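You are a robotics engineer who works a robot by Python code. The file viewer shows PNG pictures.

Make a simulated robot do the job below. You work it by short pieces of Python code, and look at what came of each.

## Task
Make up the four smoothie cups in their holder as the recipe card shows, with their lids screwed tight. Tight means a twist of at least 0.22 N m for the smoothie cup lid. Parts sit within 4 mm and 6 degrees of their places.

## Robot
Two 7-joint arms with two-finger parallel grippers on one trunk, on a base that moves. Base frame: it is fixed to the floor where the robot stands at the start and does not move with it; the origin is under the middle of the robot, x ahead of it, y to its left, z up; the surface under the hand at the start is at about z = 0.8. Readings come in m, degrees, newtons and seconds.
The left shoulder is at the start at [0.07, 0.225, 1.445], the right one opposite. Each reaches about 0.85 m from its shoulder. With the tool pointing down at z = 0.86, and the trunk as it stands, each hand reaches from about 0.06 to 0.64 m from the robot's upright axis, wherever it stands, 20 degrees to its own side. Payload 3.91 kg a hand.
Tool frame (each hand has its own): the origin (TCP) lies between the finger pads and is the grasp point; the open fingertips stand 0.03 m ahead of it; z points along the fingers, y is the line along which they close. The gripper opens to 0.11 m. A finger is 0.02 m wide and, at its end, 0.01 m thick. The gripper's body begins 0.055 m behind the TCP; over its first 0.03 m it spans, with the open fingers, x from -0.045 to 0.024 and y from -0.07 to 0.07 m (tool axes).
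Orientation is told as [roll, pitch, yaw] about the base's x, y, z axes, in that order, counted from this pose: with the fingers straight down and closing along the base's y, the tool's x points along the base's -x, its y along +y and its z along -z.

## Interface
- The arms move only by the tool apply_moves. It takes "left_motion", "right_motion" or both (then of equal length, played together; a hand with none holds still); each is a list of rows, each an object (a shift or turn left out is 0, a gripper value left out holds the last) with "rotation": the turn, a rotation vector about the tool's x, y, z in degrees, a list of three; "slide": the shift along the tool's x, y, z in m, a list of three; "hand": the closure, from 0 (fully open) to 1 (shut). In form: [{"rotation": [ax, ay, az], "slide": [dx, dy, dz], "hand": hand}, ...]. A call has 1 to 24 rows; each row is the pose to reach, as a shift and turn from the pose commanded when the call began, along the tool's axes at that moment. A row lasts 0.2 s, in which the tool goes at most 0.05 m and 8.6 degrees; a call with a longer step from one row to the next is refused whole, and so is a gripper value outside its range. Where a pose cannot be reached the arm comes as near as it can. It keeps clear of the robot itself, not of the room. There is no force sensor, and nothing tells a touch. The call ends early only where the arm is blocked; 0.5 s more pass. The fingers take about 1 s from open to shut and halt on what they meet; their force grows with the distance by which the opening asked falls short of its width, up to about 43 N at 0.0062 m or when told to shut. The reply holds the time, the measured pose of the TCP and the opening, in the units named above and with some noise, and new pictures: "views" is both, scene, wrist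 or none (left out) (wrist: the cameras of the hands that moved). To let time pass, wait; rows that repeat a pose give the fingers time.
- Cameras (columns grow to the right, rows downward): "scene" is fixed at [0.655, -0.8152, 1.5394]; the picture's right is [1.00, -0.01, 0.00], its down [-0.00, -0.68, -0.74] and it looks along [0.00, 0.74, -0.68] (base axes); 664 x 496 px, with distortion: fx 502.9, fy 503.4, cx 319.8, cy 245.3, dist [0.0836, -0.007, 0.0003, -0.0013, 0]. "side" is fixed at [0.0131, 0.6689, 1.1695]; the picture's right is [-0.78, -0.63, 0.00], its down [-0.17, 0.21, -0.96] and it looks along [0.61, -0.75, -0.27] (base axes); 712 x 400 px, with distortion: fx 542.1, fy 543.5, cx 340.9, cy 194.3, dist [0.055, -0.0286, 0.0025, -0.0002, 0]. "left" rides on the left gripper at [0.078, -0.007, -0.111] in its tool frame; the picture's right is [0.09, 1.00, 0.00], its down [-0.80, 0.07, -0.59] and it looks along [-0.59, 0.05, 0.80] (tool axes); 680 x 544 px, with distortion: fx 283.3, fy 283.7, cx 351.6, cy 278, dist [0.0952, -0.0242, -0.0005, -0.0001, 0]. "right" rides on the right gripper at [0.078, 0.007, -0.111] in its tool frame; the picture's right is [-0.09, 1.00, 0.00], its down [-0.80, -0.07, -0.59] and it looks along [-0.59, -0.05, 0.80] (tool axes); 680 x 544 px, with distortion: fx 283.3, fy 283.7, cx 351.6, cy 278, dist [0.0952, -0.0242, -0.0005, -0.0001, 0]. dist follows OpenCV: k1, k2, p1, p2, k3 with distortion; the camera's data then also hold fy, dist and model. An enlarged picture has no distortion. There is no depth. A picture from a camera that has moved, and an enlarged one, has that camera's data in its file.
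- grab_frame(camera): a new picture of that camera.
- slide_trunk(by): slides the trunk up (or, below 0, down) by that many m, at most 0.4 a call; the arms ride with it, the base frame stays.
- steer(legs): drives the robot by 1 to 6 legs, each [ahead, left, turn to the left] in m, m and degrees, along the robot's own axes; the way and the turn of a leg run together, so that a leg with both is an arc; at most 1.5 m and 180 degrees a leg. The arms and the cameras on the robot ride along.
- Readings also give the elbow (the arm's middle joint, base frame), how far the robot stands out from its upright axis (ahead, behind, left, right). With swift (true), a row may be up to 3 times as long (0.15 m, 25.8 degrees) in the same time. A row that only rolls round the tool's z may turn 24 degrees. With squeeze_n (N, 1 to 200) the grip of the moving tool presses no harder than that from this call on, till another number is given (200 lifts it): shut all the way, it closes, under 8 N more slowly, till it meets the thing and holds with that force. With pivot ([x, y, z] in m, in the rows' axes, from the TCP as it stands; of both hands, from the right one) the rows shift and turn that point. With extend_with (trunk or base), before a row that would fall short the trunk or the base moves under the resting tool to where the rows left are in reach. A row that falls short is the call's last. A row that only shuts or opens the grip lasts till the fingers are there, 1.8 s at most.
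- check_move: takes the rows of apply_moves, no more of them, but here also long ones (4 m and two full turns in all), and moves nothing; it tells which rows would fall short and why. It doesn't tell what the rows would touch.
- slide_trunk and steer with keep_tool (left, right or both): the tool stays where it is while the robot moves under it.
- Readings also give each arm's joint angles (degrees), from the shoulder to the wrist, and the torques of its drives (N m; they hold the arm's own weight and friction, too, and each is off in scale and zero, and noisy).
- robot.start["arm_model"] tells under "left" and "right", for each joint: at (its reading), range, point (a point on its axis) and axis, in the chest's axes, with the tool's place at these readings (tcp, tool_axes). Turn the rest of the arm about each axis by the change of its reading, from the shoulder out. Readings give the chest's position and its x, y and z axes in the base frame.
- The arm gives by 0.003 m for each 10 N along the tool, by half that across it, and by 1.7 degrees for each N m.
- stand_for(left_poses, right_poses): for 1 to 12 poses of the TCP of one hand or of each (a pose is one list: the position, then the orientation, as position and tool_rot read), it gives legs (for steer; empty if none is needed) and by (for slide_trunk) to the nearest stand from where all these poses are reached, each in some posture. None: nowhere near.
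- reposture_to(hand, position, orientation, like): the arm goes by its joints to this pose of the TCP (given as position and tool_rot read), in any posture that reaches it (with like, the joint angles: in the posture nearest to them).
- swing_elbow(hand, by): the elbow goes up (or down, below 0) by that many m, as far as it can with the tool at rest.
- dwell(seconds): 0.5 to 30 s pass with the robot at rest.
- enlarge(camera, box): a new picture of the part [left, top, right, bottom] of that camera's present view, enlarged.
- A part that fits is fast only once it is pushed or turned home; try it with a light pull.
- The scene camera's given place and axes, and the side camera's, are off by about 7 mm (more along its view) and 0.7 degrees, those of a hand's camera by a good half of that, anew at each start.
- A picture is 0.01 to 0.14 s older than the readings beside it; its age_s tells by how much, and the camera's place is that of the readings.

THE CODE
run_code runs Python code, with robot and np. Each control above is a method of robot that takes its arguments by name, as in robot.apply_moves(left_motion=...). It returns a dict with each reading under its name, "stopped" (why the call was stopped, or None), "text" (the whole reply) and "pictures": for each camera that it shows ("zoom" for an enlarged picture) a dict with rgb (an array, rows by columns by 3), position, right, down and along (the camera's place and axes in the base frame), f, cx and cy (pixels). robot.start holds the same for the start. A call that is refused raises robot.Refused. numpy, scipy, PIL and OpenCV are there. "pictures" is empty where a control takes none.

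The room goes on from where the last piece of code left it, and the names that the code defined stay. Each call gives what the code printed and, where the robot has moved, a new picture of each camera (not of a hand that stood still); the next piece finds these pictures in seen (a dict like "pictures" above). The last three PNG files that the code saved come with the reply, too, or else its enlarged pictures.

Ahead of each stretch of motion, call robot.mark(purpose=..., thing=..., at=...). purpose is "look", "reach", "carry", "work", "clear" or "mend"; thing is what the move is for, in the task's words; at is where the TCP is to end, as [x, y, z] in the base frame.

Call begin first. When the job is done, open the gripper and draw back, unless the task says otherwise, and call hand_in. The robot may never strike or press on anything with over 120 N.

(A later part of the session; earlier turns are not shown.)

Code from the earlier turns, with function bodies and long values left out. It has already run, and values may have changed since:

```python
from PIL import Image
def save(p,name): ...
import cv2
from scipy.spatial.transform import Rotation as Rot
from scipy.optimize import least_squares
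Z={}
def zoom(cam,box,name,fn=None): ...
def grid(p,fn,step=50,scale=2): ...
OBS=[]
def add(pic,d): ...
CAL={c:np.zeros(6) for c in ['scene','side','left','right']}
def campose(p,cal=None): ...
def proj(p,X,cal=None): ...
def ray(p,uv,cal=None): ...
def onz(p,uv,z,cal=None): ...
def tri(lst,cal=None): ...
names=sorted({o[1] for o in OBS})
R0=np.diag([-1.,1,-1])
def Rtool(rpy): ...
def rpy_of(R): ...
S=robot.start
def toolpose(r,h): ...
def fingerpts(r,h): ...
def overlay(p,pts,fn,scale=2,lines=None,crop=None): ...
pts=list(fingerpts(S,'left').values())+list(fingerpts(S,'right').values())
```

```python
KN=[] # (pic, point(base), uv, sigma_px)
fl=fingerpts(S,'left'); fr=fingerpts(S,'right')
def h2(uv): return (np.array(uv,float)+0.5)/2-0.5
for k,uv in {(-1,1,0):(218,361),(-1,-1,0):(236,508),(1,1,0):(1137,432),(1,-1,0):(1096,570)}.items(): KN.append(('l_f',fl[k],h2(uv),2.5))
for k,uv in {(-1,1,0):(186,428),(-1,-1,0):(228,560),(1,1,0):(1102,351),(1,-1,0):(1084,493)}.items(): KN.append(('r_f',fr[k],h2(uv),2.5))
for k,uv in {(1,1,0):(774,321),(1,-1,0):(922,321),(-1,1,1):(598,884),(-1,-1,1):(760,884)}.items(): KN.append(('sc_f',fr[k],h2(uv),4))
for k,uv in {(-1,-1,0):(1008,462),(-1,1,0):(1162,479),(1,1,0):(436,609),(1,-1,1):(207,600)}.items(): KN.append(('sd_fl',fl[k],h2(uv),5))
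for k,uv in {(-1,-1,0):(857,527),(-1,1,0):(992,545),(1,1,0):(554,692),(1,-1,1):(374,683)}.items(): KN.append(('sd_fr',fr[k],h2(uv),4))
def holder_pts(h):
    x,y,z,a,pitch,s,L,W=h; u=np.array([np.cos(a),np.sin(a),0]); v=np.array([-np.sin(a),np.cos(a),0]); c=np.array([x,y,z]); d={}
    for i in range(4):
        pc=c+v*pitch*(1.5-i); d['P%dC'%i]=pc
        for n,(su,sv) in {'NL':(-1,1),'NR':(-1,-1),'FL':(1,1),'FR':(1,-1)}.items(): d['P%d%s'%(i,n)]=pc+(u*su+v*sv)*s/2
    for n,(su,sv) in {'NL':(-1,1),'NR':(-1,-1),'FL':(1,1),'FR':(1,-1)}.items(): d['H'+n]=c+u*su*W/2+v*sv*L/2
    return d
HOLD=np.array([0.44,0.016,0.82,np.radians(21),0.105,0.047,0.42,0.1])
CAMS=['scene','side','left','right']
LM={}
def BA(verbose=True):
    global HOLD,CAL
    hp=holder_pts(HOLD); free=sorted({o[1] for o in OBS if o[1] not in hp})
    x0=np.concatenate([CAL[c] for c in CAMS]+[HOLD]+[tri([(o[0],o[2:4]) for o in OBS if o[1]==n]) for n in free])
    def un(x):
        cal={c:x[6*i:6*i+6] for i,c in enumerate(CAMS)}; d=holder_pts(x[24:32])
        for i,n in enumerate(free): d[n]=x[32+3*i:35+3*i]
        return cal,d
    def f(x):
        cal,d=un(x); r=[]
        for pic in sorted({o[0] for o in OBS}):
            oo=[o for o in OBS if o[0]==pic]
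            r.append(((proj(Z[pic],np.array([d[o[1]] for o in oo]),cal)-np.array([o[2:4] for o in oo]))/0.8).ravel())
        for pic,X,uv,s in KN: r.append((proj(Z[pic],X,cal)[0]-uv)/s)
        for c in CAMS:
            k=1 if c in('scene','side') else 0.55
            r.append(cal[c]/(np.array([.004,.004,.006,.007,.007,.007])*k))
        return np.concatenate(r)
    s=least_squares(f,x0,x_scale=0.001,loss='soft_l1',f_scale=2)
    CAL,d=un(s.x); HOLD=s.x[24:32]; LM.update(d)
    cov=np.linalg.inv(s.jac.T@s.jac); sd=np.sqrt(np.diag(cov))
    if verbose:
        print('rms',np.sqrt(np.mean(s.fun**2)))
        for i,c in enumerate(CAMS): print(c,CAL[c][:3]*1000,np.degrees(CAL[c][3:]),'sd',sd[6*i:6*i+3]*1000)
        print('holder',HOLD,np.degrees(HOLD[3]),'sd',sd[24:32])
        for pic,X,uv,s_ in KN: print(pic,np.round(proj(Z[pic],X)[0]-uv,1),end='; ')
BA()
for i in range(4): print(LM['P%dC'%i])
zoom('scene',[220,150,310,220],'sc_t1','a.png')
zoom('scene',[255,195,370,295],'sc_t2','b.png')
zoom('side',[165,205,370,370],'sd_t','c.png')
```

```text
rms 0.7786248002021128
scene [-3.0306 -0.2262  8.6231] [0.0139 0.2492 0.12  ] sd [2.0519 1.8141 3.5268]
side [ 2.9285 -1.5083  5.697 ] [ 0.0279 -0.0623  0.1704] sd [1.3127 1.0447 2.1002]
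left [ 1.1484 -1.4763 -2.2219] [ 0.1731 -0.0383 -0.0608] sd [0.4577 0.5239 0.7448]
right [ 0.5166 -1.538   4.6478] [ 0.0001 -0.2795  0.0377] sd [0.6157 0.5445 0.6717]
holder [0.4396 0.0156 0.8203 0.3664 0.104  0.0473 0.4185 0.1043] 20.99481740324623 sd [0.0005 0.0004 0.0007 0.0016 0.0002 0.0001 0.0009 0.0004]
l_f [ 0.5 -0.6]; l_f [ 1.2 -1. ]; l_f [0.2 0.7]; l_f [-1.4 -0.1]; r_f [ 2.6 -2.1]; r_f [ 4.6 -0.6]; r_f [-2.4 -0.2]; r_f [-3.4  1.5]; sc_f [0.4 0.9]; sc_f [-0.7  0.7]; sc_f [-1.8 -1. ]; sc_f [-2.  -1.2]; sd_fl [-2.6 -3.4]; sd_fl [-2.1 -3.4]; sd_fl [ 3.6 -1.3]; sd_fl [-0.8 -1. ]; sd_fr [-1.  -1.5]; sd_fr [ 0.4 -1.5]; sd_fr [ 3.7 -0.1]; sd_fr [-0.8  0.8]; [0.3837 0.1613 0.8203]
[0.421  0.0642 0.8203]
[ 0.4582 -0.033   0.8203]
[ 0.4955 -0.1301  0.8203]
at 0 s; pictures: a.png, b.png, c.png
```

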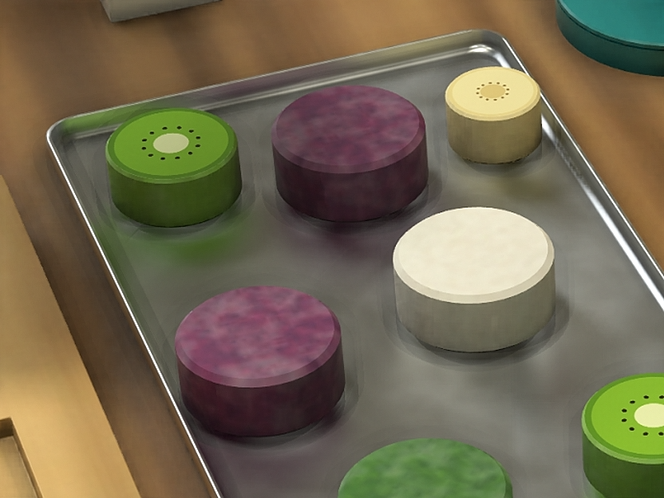

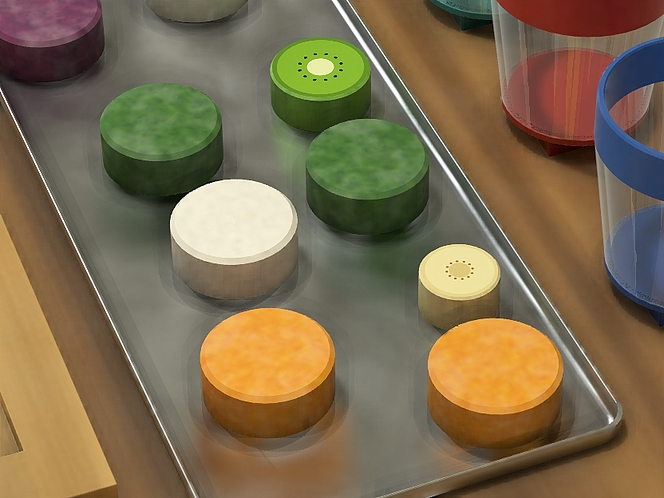

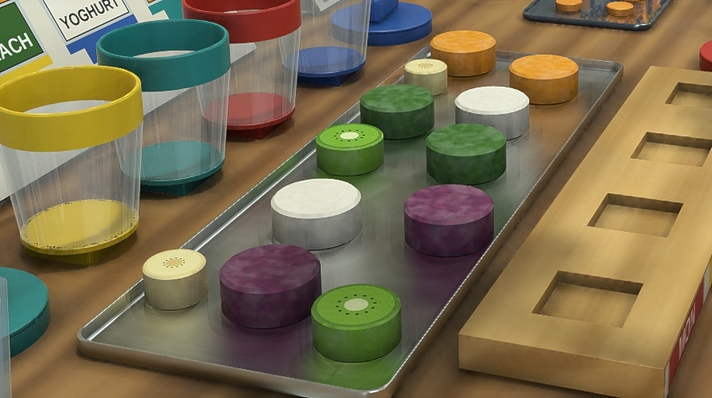

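```python
add('sc_t1',{'kiwi1':(171,143),'ban1':(492,91),'kiwi2':(651,415)})
add('sc_t2',{'kiwi2':(320,66),'ban2':(459,270)})
add('sd_t',{'kiwi1':(356,305),'ban1':(174,263),'kiwi2':(349,135),'ban2':(425,66)})
add('l_f',{'kiwi1':h2((864,251)),'ban1':h2((898,554)),'kiwi2':h2((390,647))})
BA()
for n in ['kiwi1','kiwi2','ban1','ban2']: print(n,LM[n])
D0={'berA':[('sc_t1',(349,123)),('sd_t',(270,265)),('l_f',h2((848,428)))],
'berB':[('sc_t1',(259,331)),('sd_t',(448,202)),('l_f',h2((498,341)))],
'yogA':[('sc_t1',(474,251)),('sd_t',(316,197)),('l_f',h2((620,529)))],
'yogB':[('sc_t2',(234,218)),('sd_t',(492,98)),('r_f',h2((986,660)))],
'spiA':[('sc_t2',(161,119)),('sd_t',(466,138))],
'spiB':[('sc_t2',(368,155)),('sd_t',(396,97))],
'manA':[('sc_t2',(268,350)),('sd_t',(543,65)),('r_f',h2((732,714)))],
'manB':[('sc_t2',(495,362)),('sd_t',(462,40))]}
DISC={n:LM[n].copy() for n in ['kiwi1','kiwi2','ban1','ban2']}
for n,l in D0.items():
    DISC[n]=tri(l); print(n,DISC[n],[np.round(proj(Z[a],DISC[n])[0]-uv,1).tolist() for a,uv in l])
zoom('scene',[300,120,390,210],'sc_c1'); grid(Z['sc_c1'],'a.png')
zoom('scene',[335,165,425,265],'sc_c2'); grid(Z['sc_c2'],'b.png')
zoom('side',[110,205,230,320],'sd_c1'); grid(Z['sd_c1'],'c.png')
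```

```text
rms 0.762835002498628
scene [-2.5323 -0.2492  9.2806] [0.009  0.2096 0.1725] sd [1.9643 1.6028 3.057 ]
side [ 2.5858 -1.1206  6.5158] [ 0.051  -0.0303  0.1543] sd [1.2589 0.9884 1.9242]
left [ 1.0083 -1.5097 -2.8565] [ 0.1224 -0.0122 -0.0108] sd [0.4695 0.5152 0.6887]
right [ 0.5032 -1.4798  4.4763] [ 0.0139 -0.2781  0.0525] sd [0.6246 0.5421 0.6614]
holder [0.4395 0.0157 0.8205 0.3661 0.1041 0.0473 0.4186 0.1042] 20.97644692985636 sd [0.0005 0.0004 0.0007 0.0015 0.0002 0.0001 0.0009 0.0004]
l_f [ 1.6 -0.3]; l_f [ 2.2 -1. ]; l_f [-0.5  0.4]; l_f [-2.  -0.6]; r_f [ 2.9 -2. ]; r_f [ 4.9 -0.6]; r_f [-2.6 -0.2]; r_f [-3.6  1.4]; sc_f [0.  1.3]; sc_f [-1.  1.]; sc_f [-2.2 -0.4]; sc_f [-2.3 -0.7]; sd_fl [-2.5 -4.4]; sd_fl [-1.9 -4.5]; sd_fl [ 3.6 -2.7]; sd_fl [-1.1 -2.5]; sd_fr [-1.  -1.6]; sd_fr [ 0.4 -1.5]; sd_fr [ 3.8 -0.3]; sd_fr [-0.8  0.5]; kiwi1 [0.4706 0.2454 0.8229]
kiwi2 [0.6394 0.0904 0.8235]
ban1 [0.5815 0.2766 0.8231]
ban2 [ 0.698  -0.0455  0.8229]
berA [0.5317 0.2501 0.8269] [[-3.0, 1.9], [1.0, 0.8], [0.8, 2.7]]
berB [0.5104 0.1317 0.8263] [[-2.8, 0.2], [0.5, 1.1], [0.0, 2.2]]
yogA [0.5787 0.1753 0.8259] [[-2.5, 1.3], [0.3, 0.6], [0.3, 1.7]]
yogB [ 0.6034 -0.0166  0.8266] [[-1.2, 0.7], [0.2, 0.6], [0.4, 1.5]]
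spiA [0.5695 0.0499 0.8264] [[-0.2, 0.2], [-0.2, -0.1]]
spiB [0.6607 0.0242 0.8265] [[-0.3, 0.3], [-0.2, -0.2]]
manA [ 0.6193 -0.0962  0.8265] [[-1.3, 1.4], [0.4, 0.5], [0.9, 1.7]]
manB [ 0.7102 -0.1031  0.8267] [[0.3, -0.3], [0.2, 0.1]]
at 0 s; pictures: a.png, b.png, c.png
```

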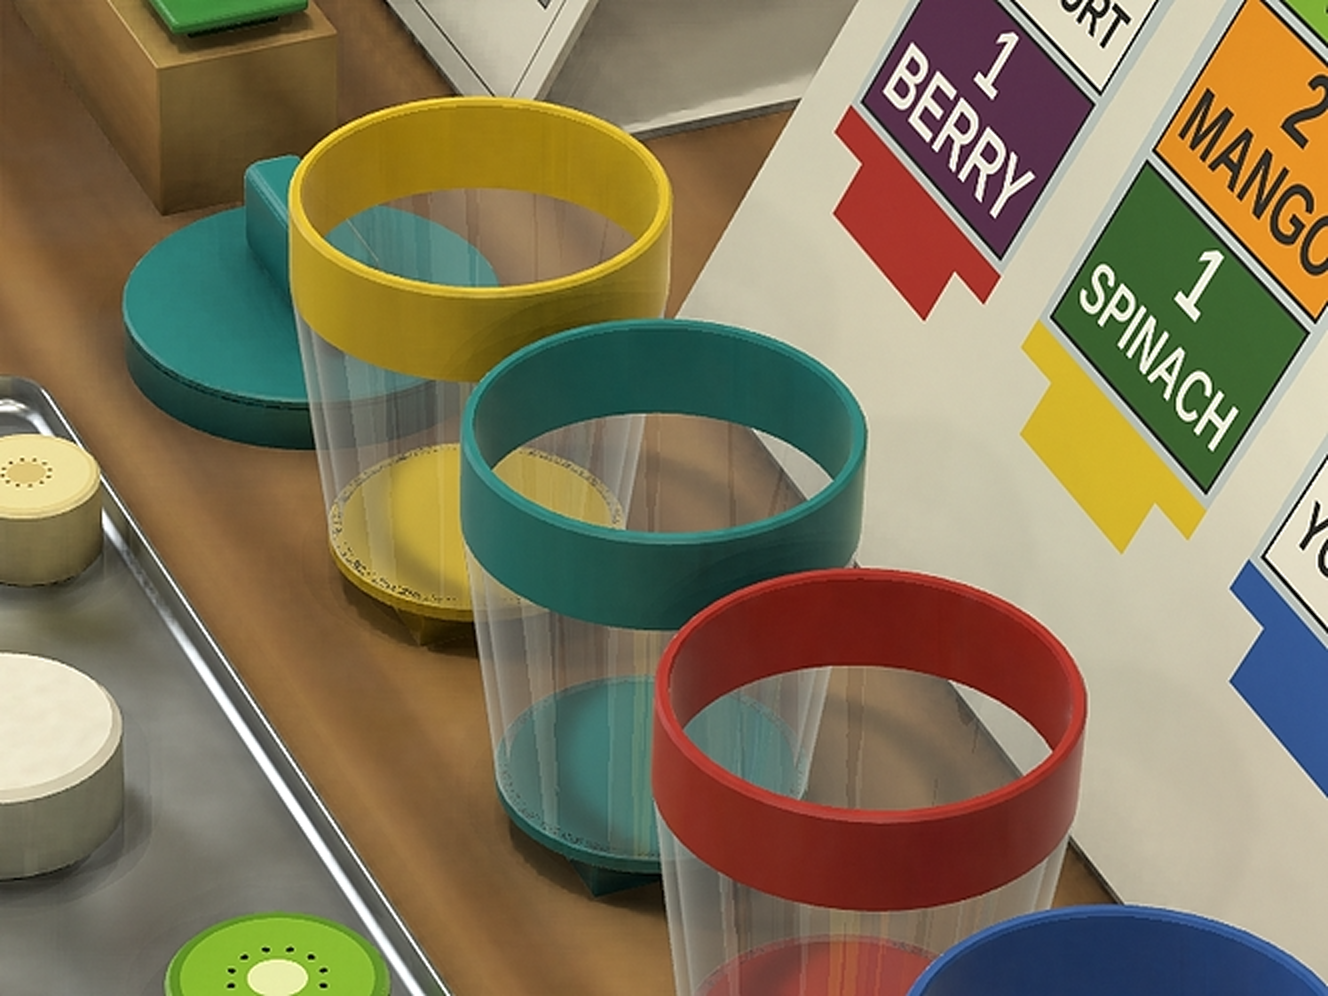

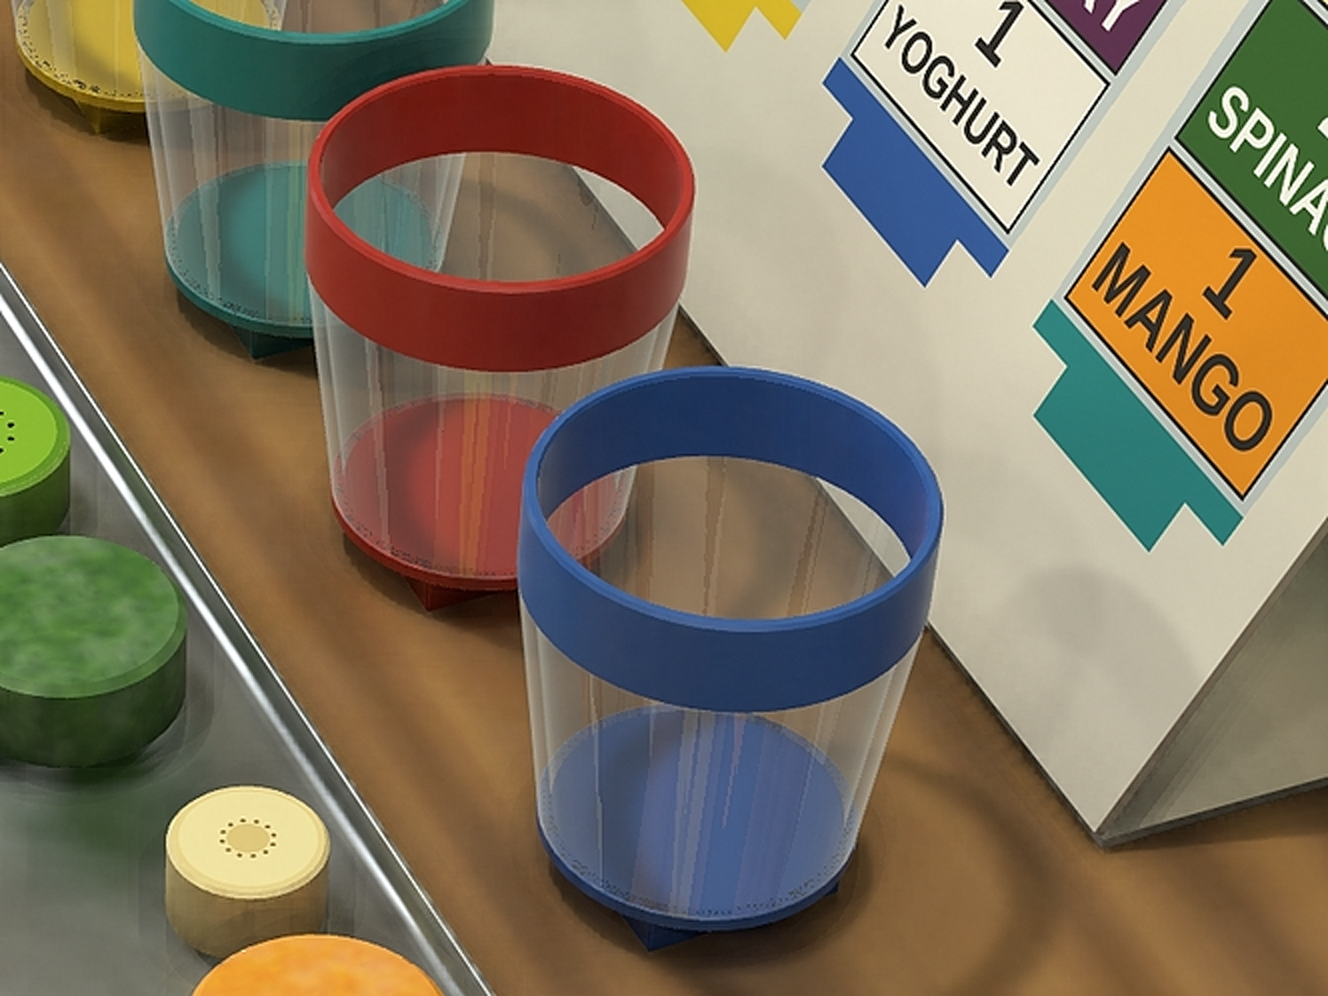

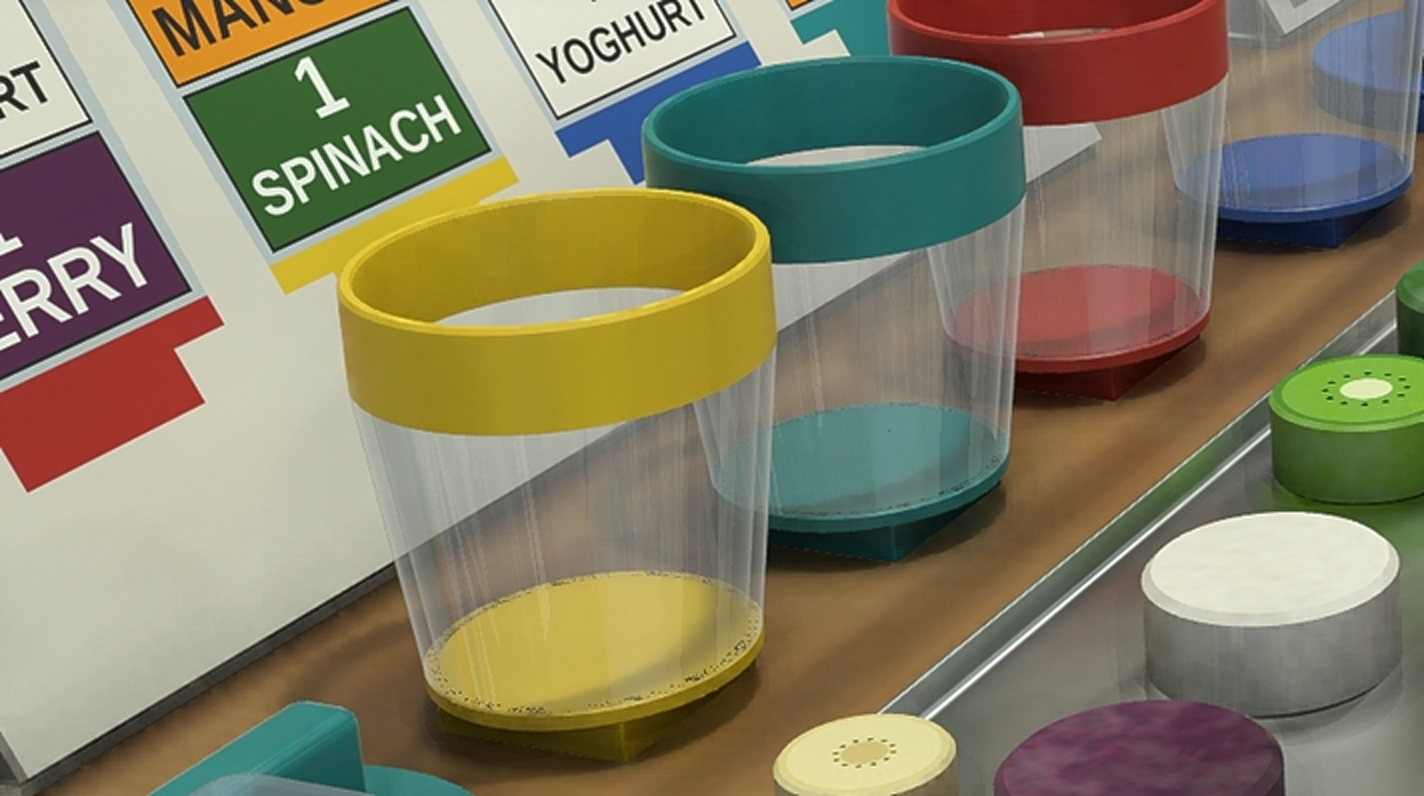

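```python
from scipy.ndimage import map_coordinates, gaussian_filter
def circ(c,r,n=72,a0=0,a1=360):
    a=np.radians(np.linspace(a0,a1,n)); return np.array(c)+np.stack([r*np.cos(a),r*np.sin(a),0*a],1)
def fitcirc(obs,c0,r0,fixz=None,fixr=None):
    def un(x): return np.array([x[0],x[1],x[2] if fixz is None else fixz]),(x[3] if fixr is None else fixr)
    def f(x):
        c,r=un(x); res=[]
        for pic,pts in obs:
            p=Z[pic] if isinstance(pic,str) else pic
            C=proj(p,circ(c,r,721)); 
            for uv in pts:
                d=C-uv; i=np.argmin((d[:-1]**2).sum(1)); t=C[i+1]-C[i]; t/=np.linalg.norm(t); res.append(d[i,0]*t[1]-d[i,1]*t[0])
        return np.array(res+[1e-3*(x[2]-c0[2]),1e-3*(x[3]-r0)])
    s=least_squares(f,list(c0)+[r0],x_scale=0.001,diff_step=1e-4,loss='soft_l1'); c,r=un(s.x)
    return c,r,np.sqrt(np.mean(s.fun**2))
H=lambda l:[h2(u) for u in l]
CUP={}
CUP['yellow']=fitcirc([('sc_c1',H([(289,200),(672,195),(481,97),(481,298)])),('sd_c1',H([(338,280),(771,243),(600,189),(520,337)]))],[0.67,0.25,0.89],0.04)
CUP['teal']=fitcirc([('sc_c1',H([(461,435),(867,432),(665,318),(665,546)])),('sd_c1',H([(643,128),(1023,100),(870,56),(800,176)]))],[0.7,0.16,0.89],0.04)
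print(CUP)
zt=CUP['yellow'][0][2]
CUP['red']=fitcirc([('sc_c1',H([(653,695),(1087,700),(868,568),(870,822)])),('sc_c2',H([(307,180),(694,185),(500,65),(500,292)]))],[0.73,0.07,0.89],0.04,fixz=zt)
CUP['blue']=fitcirc([('sc_c2',H([(521,500),(943,505),(725,365),(735,632)]))],[0.77,-0.02,0.89],0.04,fixz=zt)
for k,v in CUP.items(): print(k,v)
# holder bottom corners for table height
for pic,top,uv in [('sd_hold','HFL',(192,333)),('sd_hold','HNL',(391,369)),('sc_hold','HFR',(463,430)),('sc_hold','HNR',(287,479))]:
    zs=np.linspace(0.78,0.82,401); P=np.array([[LM[top][0],LM[top][1],z] for z in zs]); e=np.linalg.norm(proj(Z[pic],P)-uv,axis=1); print(top,zs[e.argmin()],e.min())
feet={'yellow':[('sc_c1',(421,646)),('sd_c1',(626,761)),('sd_c1',(443,729))],'teal':[('sc_c1',(596,896)),('sc_c2',(253,359)),('sd_c1',(898,561))],'red':[('sc_c2',(428,611)),('sd_c1',(1114,400))],'blue':[('sc_c2',(650,950)),('sc_c2',(836,893)),('sd_c1',(1337,247))]}
for k,l in feet.items():
    for pic,uv in l:
        X=onz(Z[pic],h2(uv),0.8); d=X-CUP[k][0]; print(k,pic,X,'r',np.hypot(*d[:2]).round(4),'ang',(np.degrees(np.arctan2(d[1],d[0]))-45)%90)
def cuplines(c,r=0.04):
    return [circ(c,r)]
L=[circ(v[0],v[1]) for v in CUP.values()]
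overlay(Z['sc_c1'],None,'a.png',lines=L); zoom('side',[180,175,290,280],'sd_c2'); overlay(Z['sd_c2'],None,'b.png',lines=L)
```

```text
{'yellow': (array([0.6842, 0.2698, 0.8985]), np.float64(0.041986166822275066), np.float64(0.7220308512733085)), 'teal': (array([0.7199, 0.1763, 0.8984]), np.float64(0.04200640559185018), np.float64(0.878888233611394))}
yellow (array([0.6842, 0.2698, 0.8985]), np.float64(0.041986166822275066), np.float64(0.7220308512733085))
teal (array([0.7199, 0.1763, 0.8984]), np.float64(0.04200640559185018), np.float64(0.878888233611394))
red (array([0.7556, 0.0838, 0.8985]), np.float64(0.042026689382207445), np.float64(0.22407799480707072))
blue (array([ 0.7939, -0.0262,  0.8985]), np.float64(0.04231215201107808), np.float64(0.20954947571634164))
HFL 0.8017 0.7221546097610321
HNL 0.8015 0.47541901696497857
HFR 0.7993 0.43584095503910925
HNR 0.8011 1.0204120425400511
yellow sc_c1 [0.6714 0.2407 0.8   ] r 0.0318 ang 21.227045793178576
yellow sd_c1 [0.6552 0.2831 0.8   ] r 0.0319 ang 20.303138035031367
yellow sd_c1 [0.6972 0.2989 0.8   ] r 0.0319 ang 21.030072793428687
teal sc_c1 [0.7075 0.1477 0.8   ] r 0.0312 ang 21.585920294753578
teal sc_c2 [0.707  0.1475 0.8   ] r 0.0316 ang 20.981854853424068
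teal sd_c1 [0.6905 0.1895 0.8   ] r 0.0322 ang 20.883373772614647
red sc_c2 [0.743  0.0541 0.8   ] r 0.0322 ang 22.000925212412028
red sd_c1 [0.7263 0.0967 0.8   ] r 0.032 ang 21.205095573521703
blue sc_c2 [ 0.7826 -0.0558  0.8   ] r 0.0317 ang 24.15948334469323
blue sc_c2 [ 0.8237 -0.0389  0.8   ] r 0.0324 ang 21.896372833000896
blue sd_c1 [ 0.7642 -0.0148  0.8   ] r 0.0318 ang 23.979568155988176
at 0 s; pictures: a.png, b.png
```

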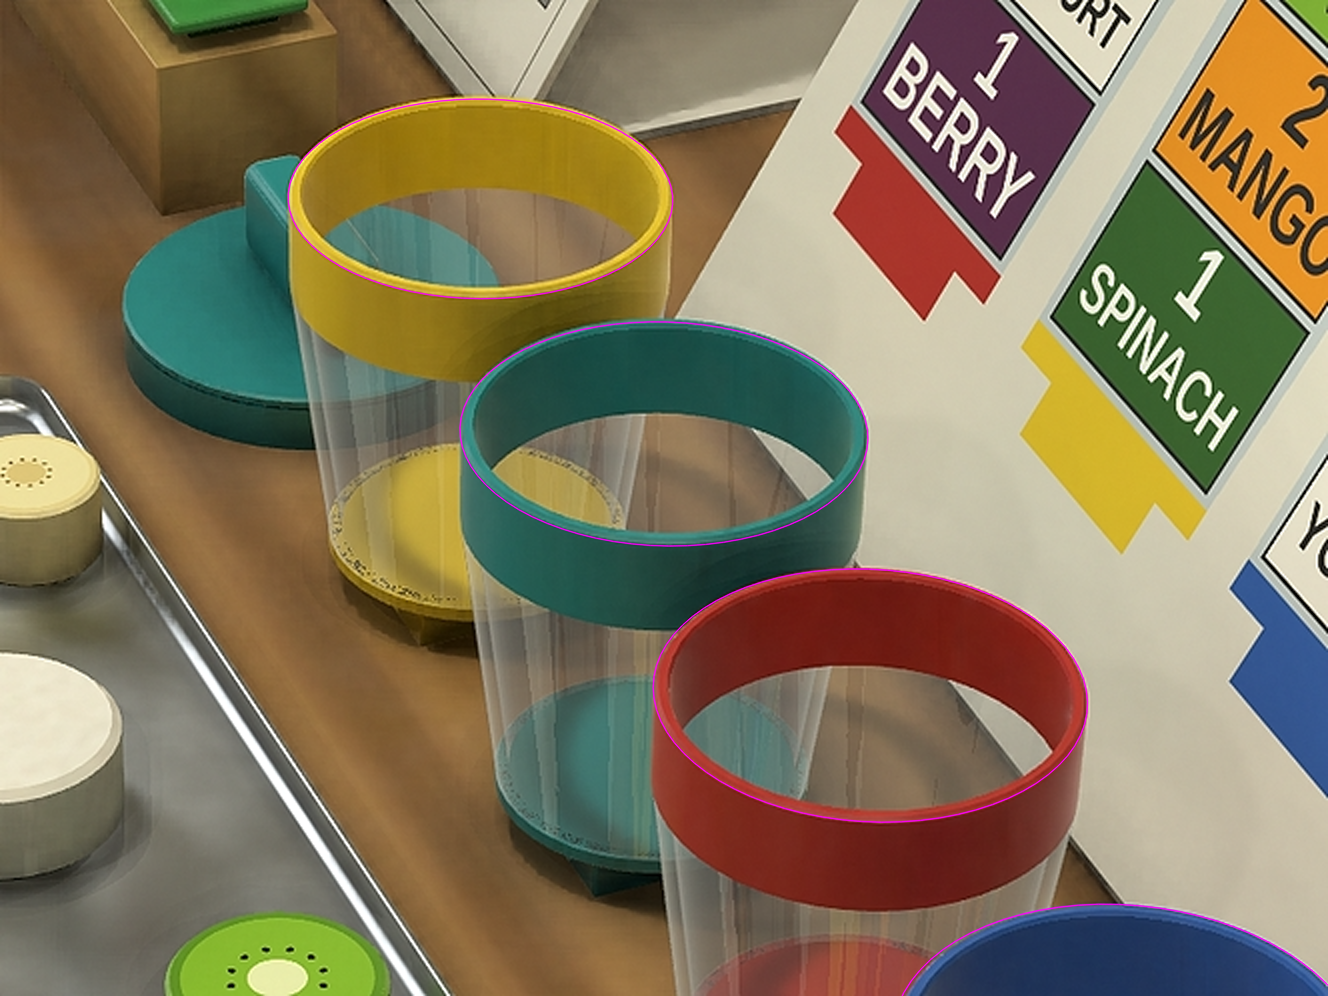

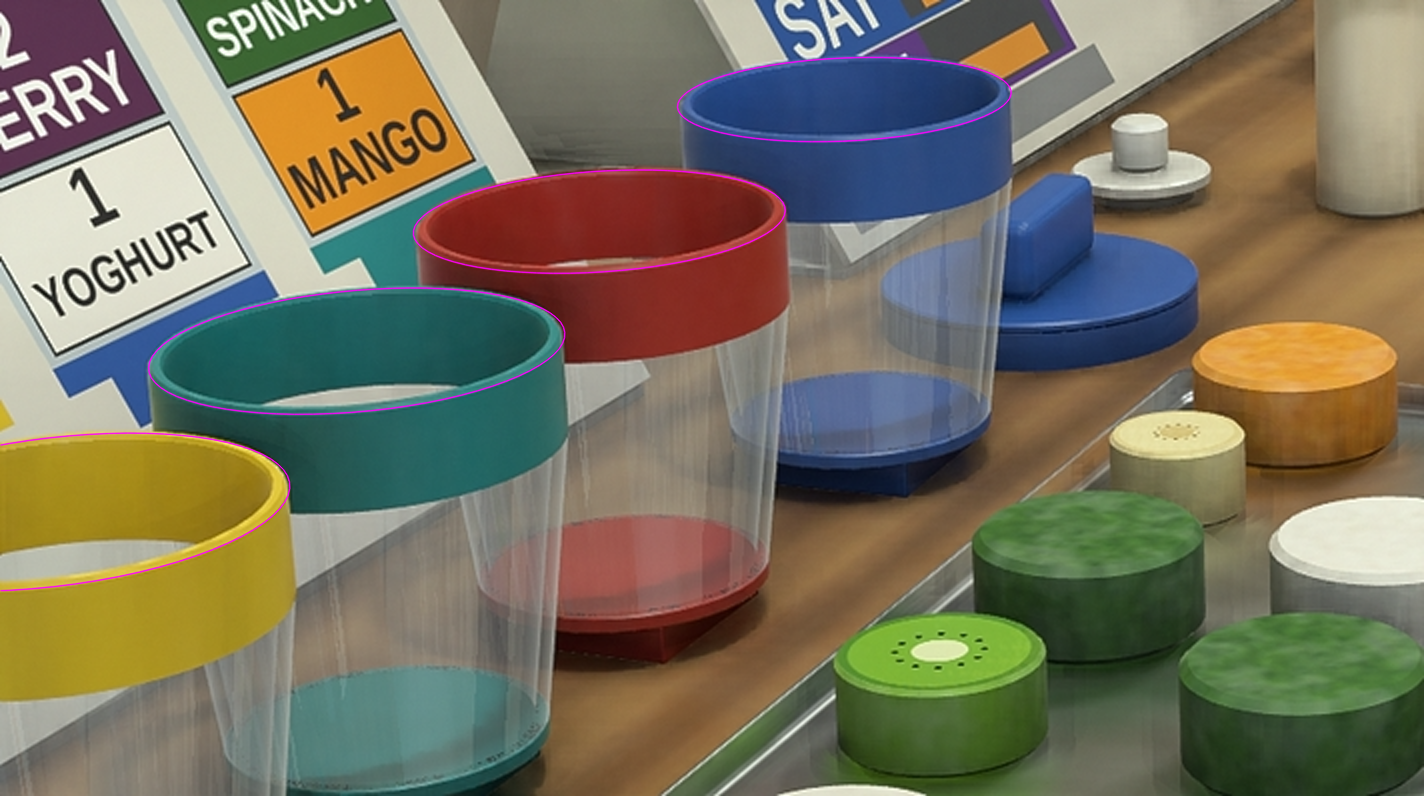

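```python
c=CUP['yellow'][0]
print('inner rim',fitcirc([('sc_c1',H([(301,200),(659,195),(481,105),(481,285)])),('sd_c1',H([(350,280),(758,243),(600,196),(520,324)]))],c,0.039))
print('band bottom',fitcirc([('sc_c1',H([(293,290),(460,381),(668,290)])),('sd_c1',H([(500,435),(350,395),(777,335),(640,420)]))],c-[0,0,0.025],0.042))
print('floor top',fitcirc([('sc_c1',H([(330,525),(627,520),(455,445),(440,606)])),('sd_c1',H([(424,675),(764,625),(610,571),(540,717)]))],c-[0,0,0.085],0.034))
print('floor bottom',fitcirc([('sc_c1',H([(440,621),(345,575)])),('sd_c1',H([(540,730),(440,705),(755,660),(680,708)]))],c-[0,0,0.088],0.034))
print('berB top',fitcirc([('sc_t1',[(175,342),(342,333),(260,286),(259,387)]),('sd_t',[(403,205),(494,203)])],DISC['berB'],0.025))
print('berB bot',fitcirc([('sc_t1',[(255,436),(345,382),(185,405),(310,425)]),('sd_t',[(450,257),(406,238),(493,236)])],DISC['berB']-[0,0,0.02],0.025))
print('kiwi top',fitcirc([('sc_t1',[(105,150),(238,143),(172,108),(172,184)]),('sd_t',[(311,309),(401,305)])],DISC['kiwi1'],0.021))
print('kiwi bot',fitcirc([('sc_t1',[(170,227),(242,185),(115,207)]),('sd_t',[(358,362),(315,342),(401,338)])],DISC['kiwi1']-[0,0,0.02],0.021))
print('ban top',fitcirc([('sc_t1',[(445,96),(541,93),(493,67),(492,121)]),('sd_t',[(142,267),(207,262)])],DISC['ban1'],0.015))
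zoom('scene',[380,255,450,320],'sc_lb'); grid(Z['sc_lb'],'a.png')
zoom('scene',[210,305,300,400],'sc_lr'); grid(Z['sc_lr'],'b.png')
zoom('side',[390,165,480,245],'sd_lr'); grid(Z['sd_lr'],'c.png')
```

```text
inner rim (array([0.6841, 0.2699, 0.8989]), np.float64(0.03910649809183628), np.float64(1.02360556669303))
band bottom (array([0.6844, 0.2701, 0.8771]), np.float64(0.04167326863095799), np.float64(0.4997234550385152))
floor top (array([0.6849, 0.2697, 0.8129]), np.float64(0.03409048884880391), np.float64(0.45794433212411795))
floor bottom (array([0.6846, 0.2695, 0.8091]), np.float64(0.03347850778387081), np.float64(0.32097703474636785))
berB top (array([0.5112, 0.1308, 0.8252]), np.float64(0.027143192390283653), np.float64(0.1641889182167361))
berB bot (array([0.511 , 0.1309, 0.8044]), np.float64(0.026639714196575372), np.float64(0.4825313827368992))
kiwi top (array([0.4707, 0.2456, 0.8217]), np.float64(0.023179775878253286), np.float64(0.38241872527401655))
kiwi bot (array([0.4707, 0.2449, 0.8036]), np.float64(0.022745169747978564), np.float64(0.6177010857988834))
ban top (array([0.582 , 0.276 , 0.8225]), np.float64(0.017194434722023977), np.float64(0.2583102299363739))
at 0 s; pictures: a.png, b.png, c.png
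```

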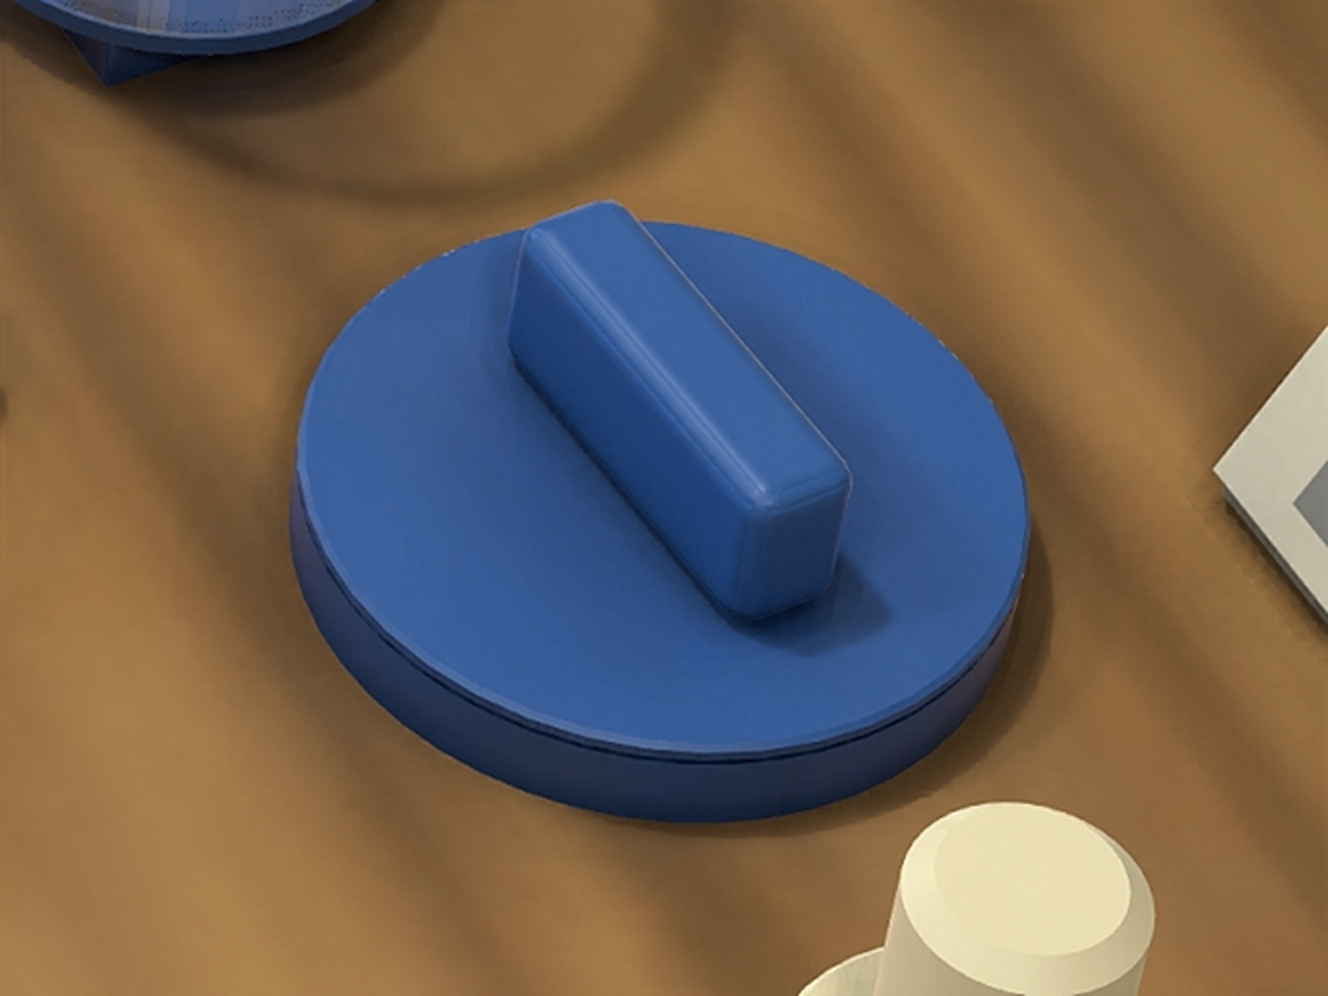

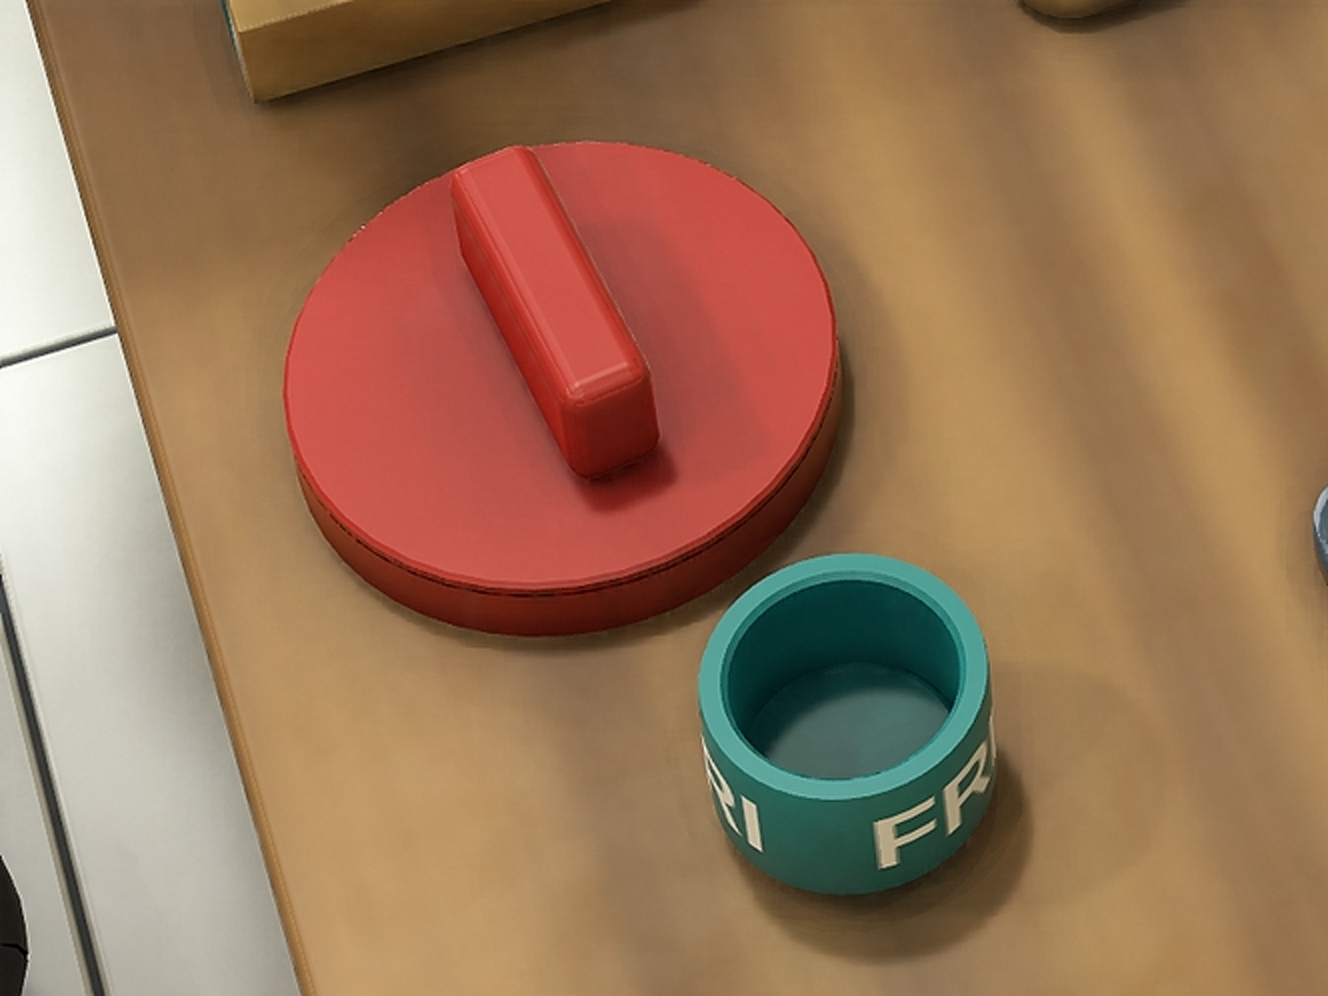

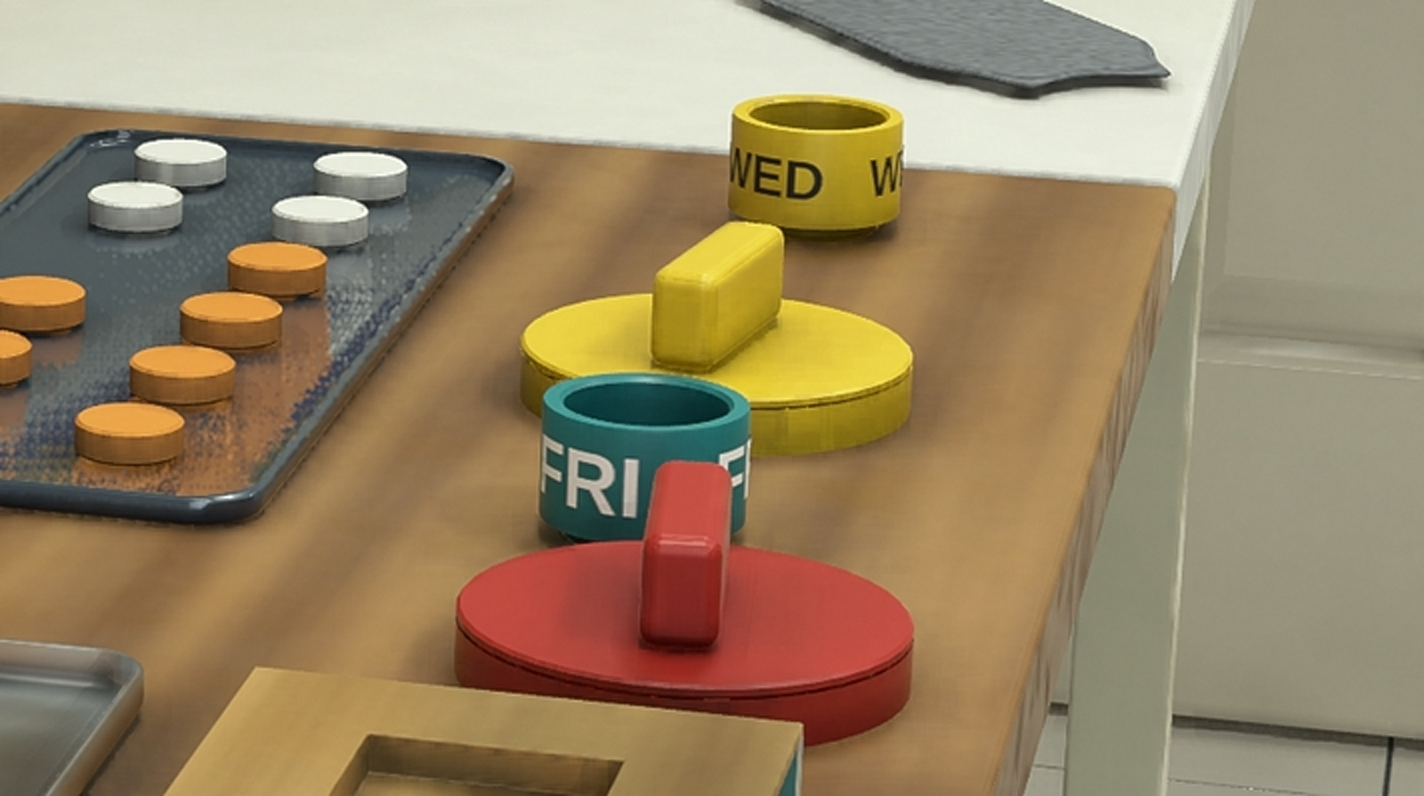

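```python
zoom('scene',[250,395,340,480],'sc_ly'); grid(Z['sc_ly'],'a.png')
zoom('side',[30,285,160,385],'sd_lt'); grid(Z['sd_lt'],'b.png')
zoom('scene',[300,20,560,300],'sc_card'); grid(Z['sc_card'],'c.png')
```

```text
at 0 s; pictures: a.png, b.png, c.png
```

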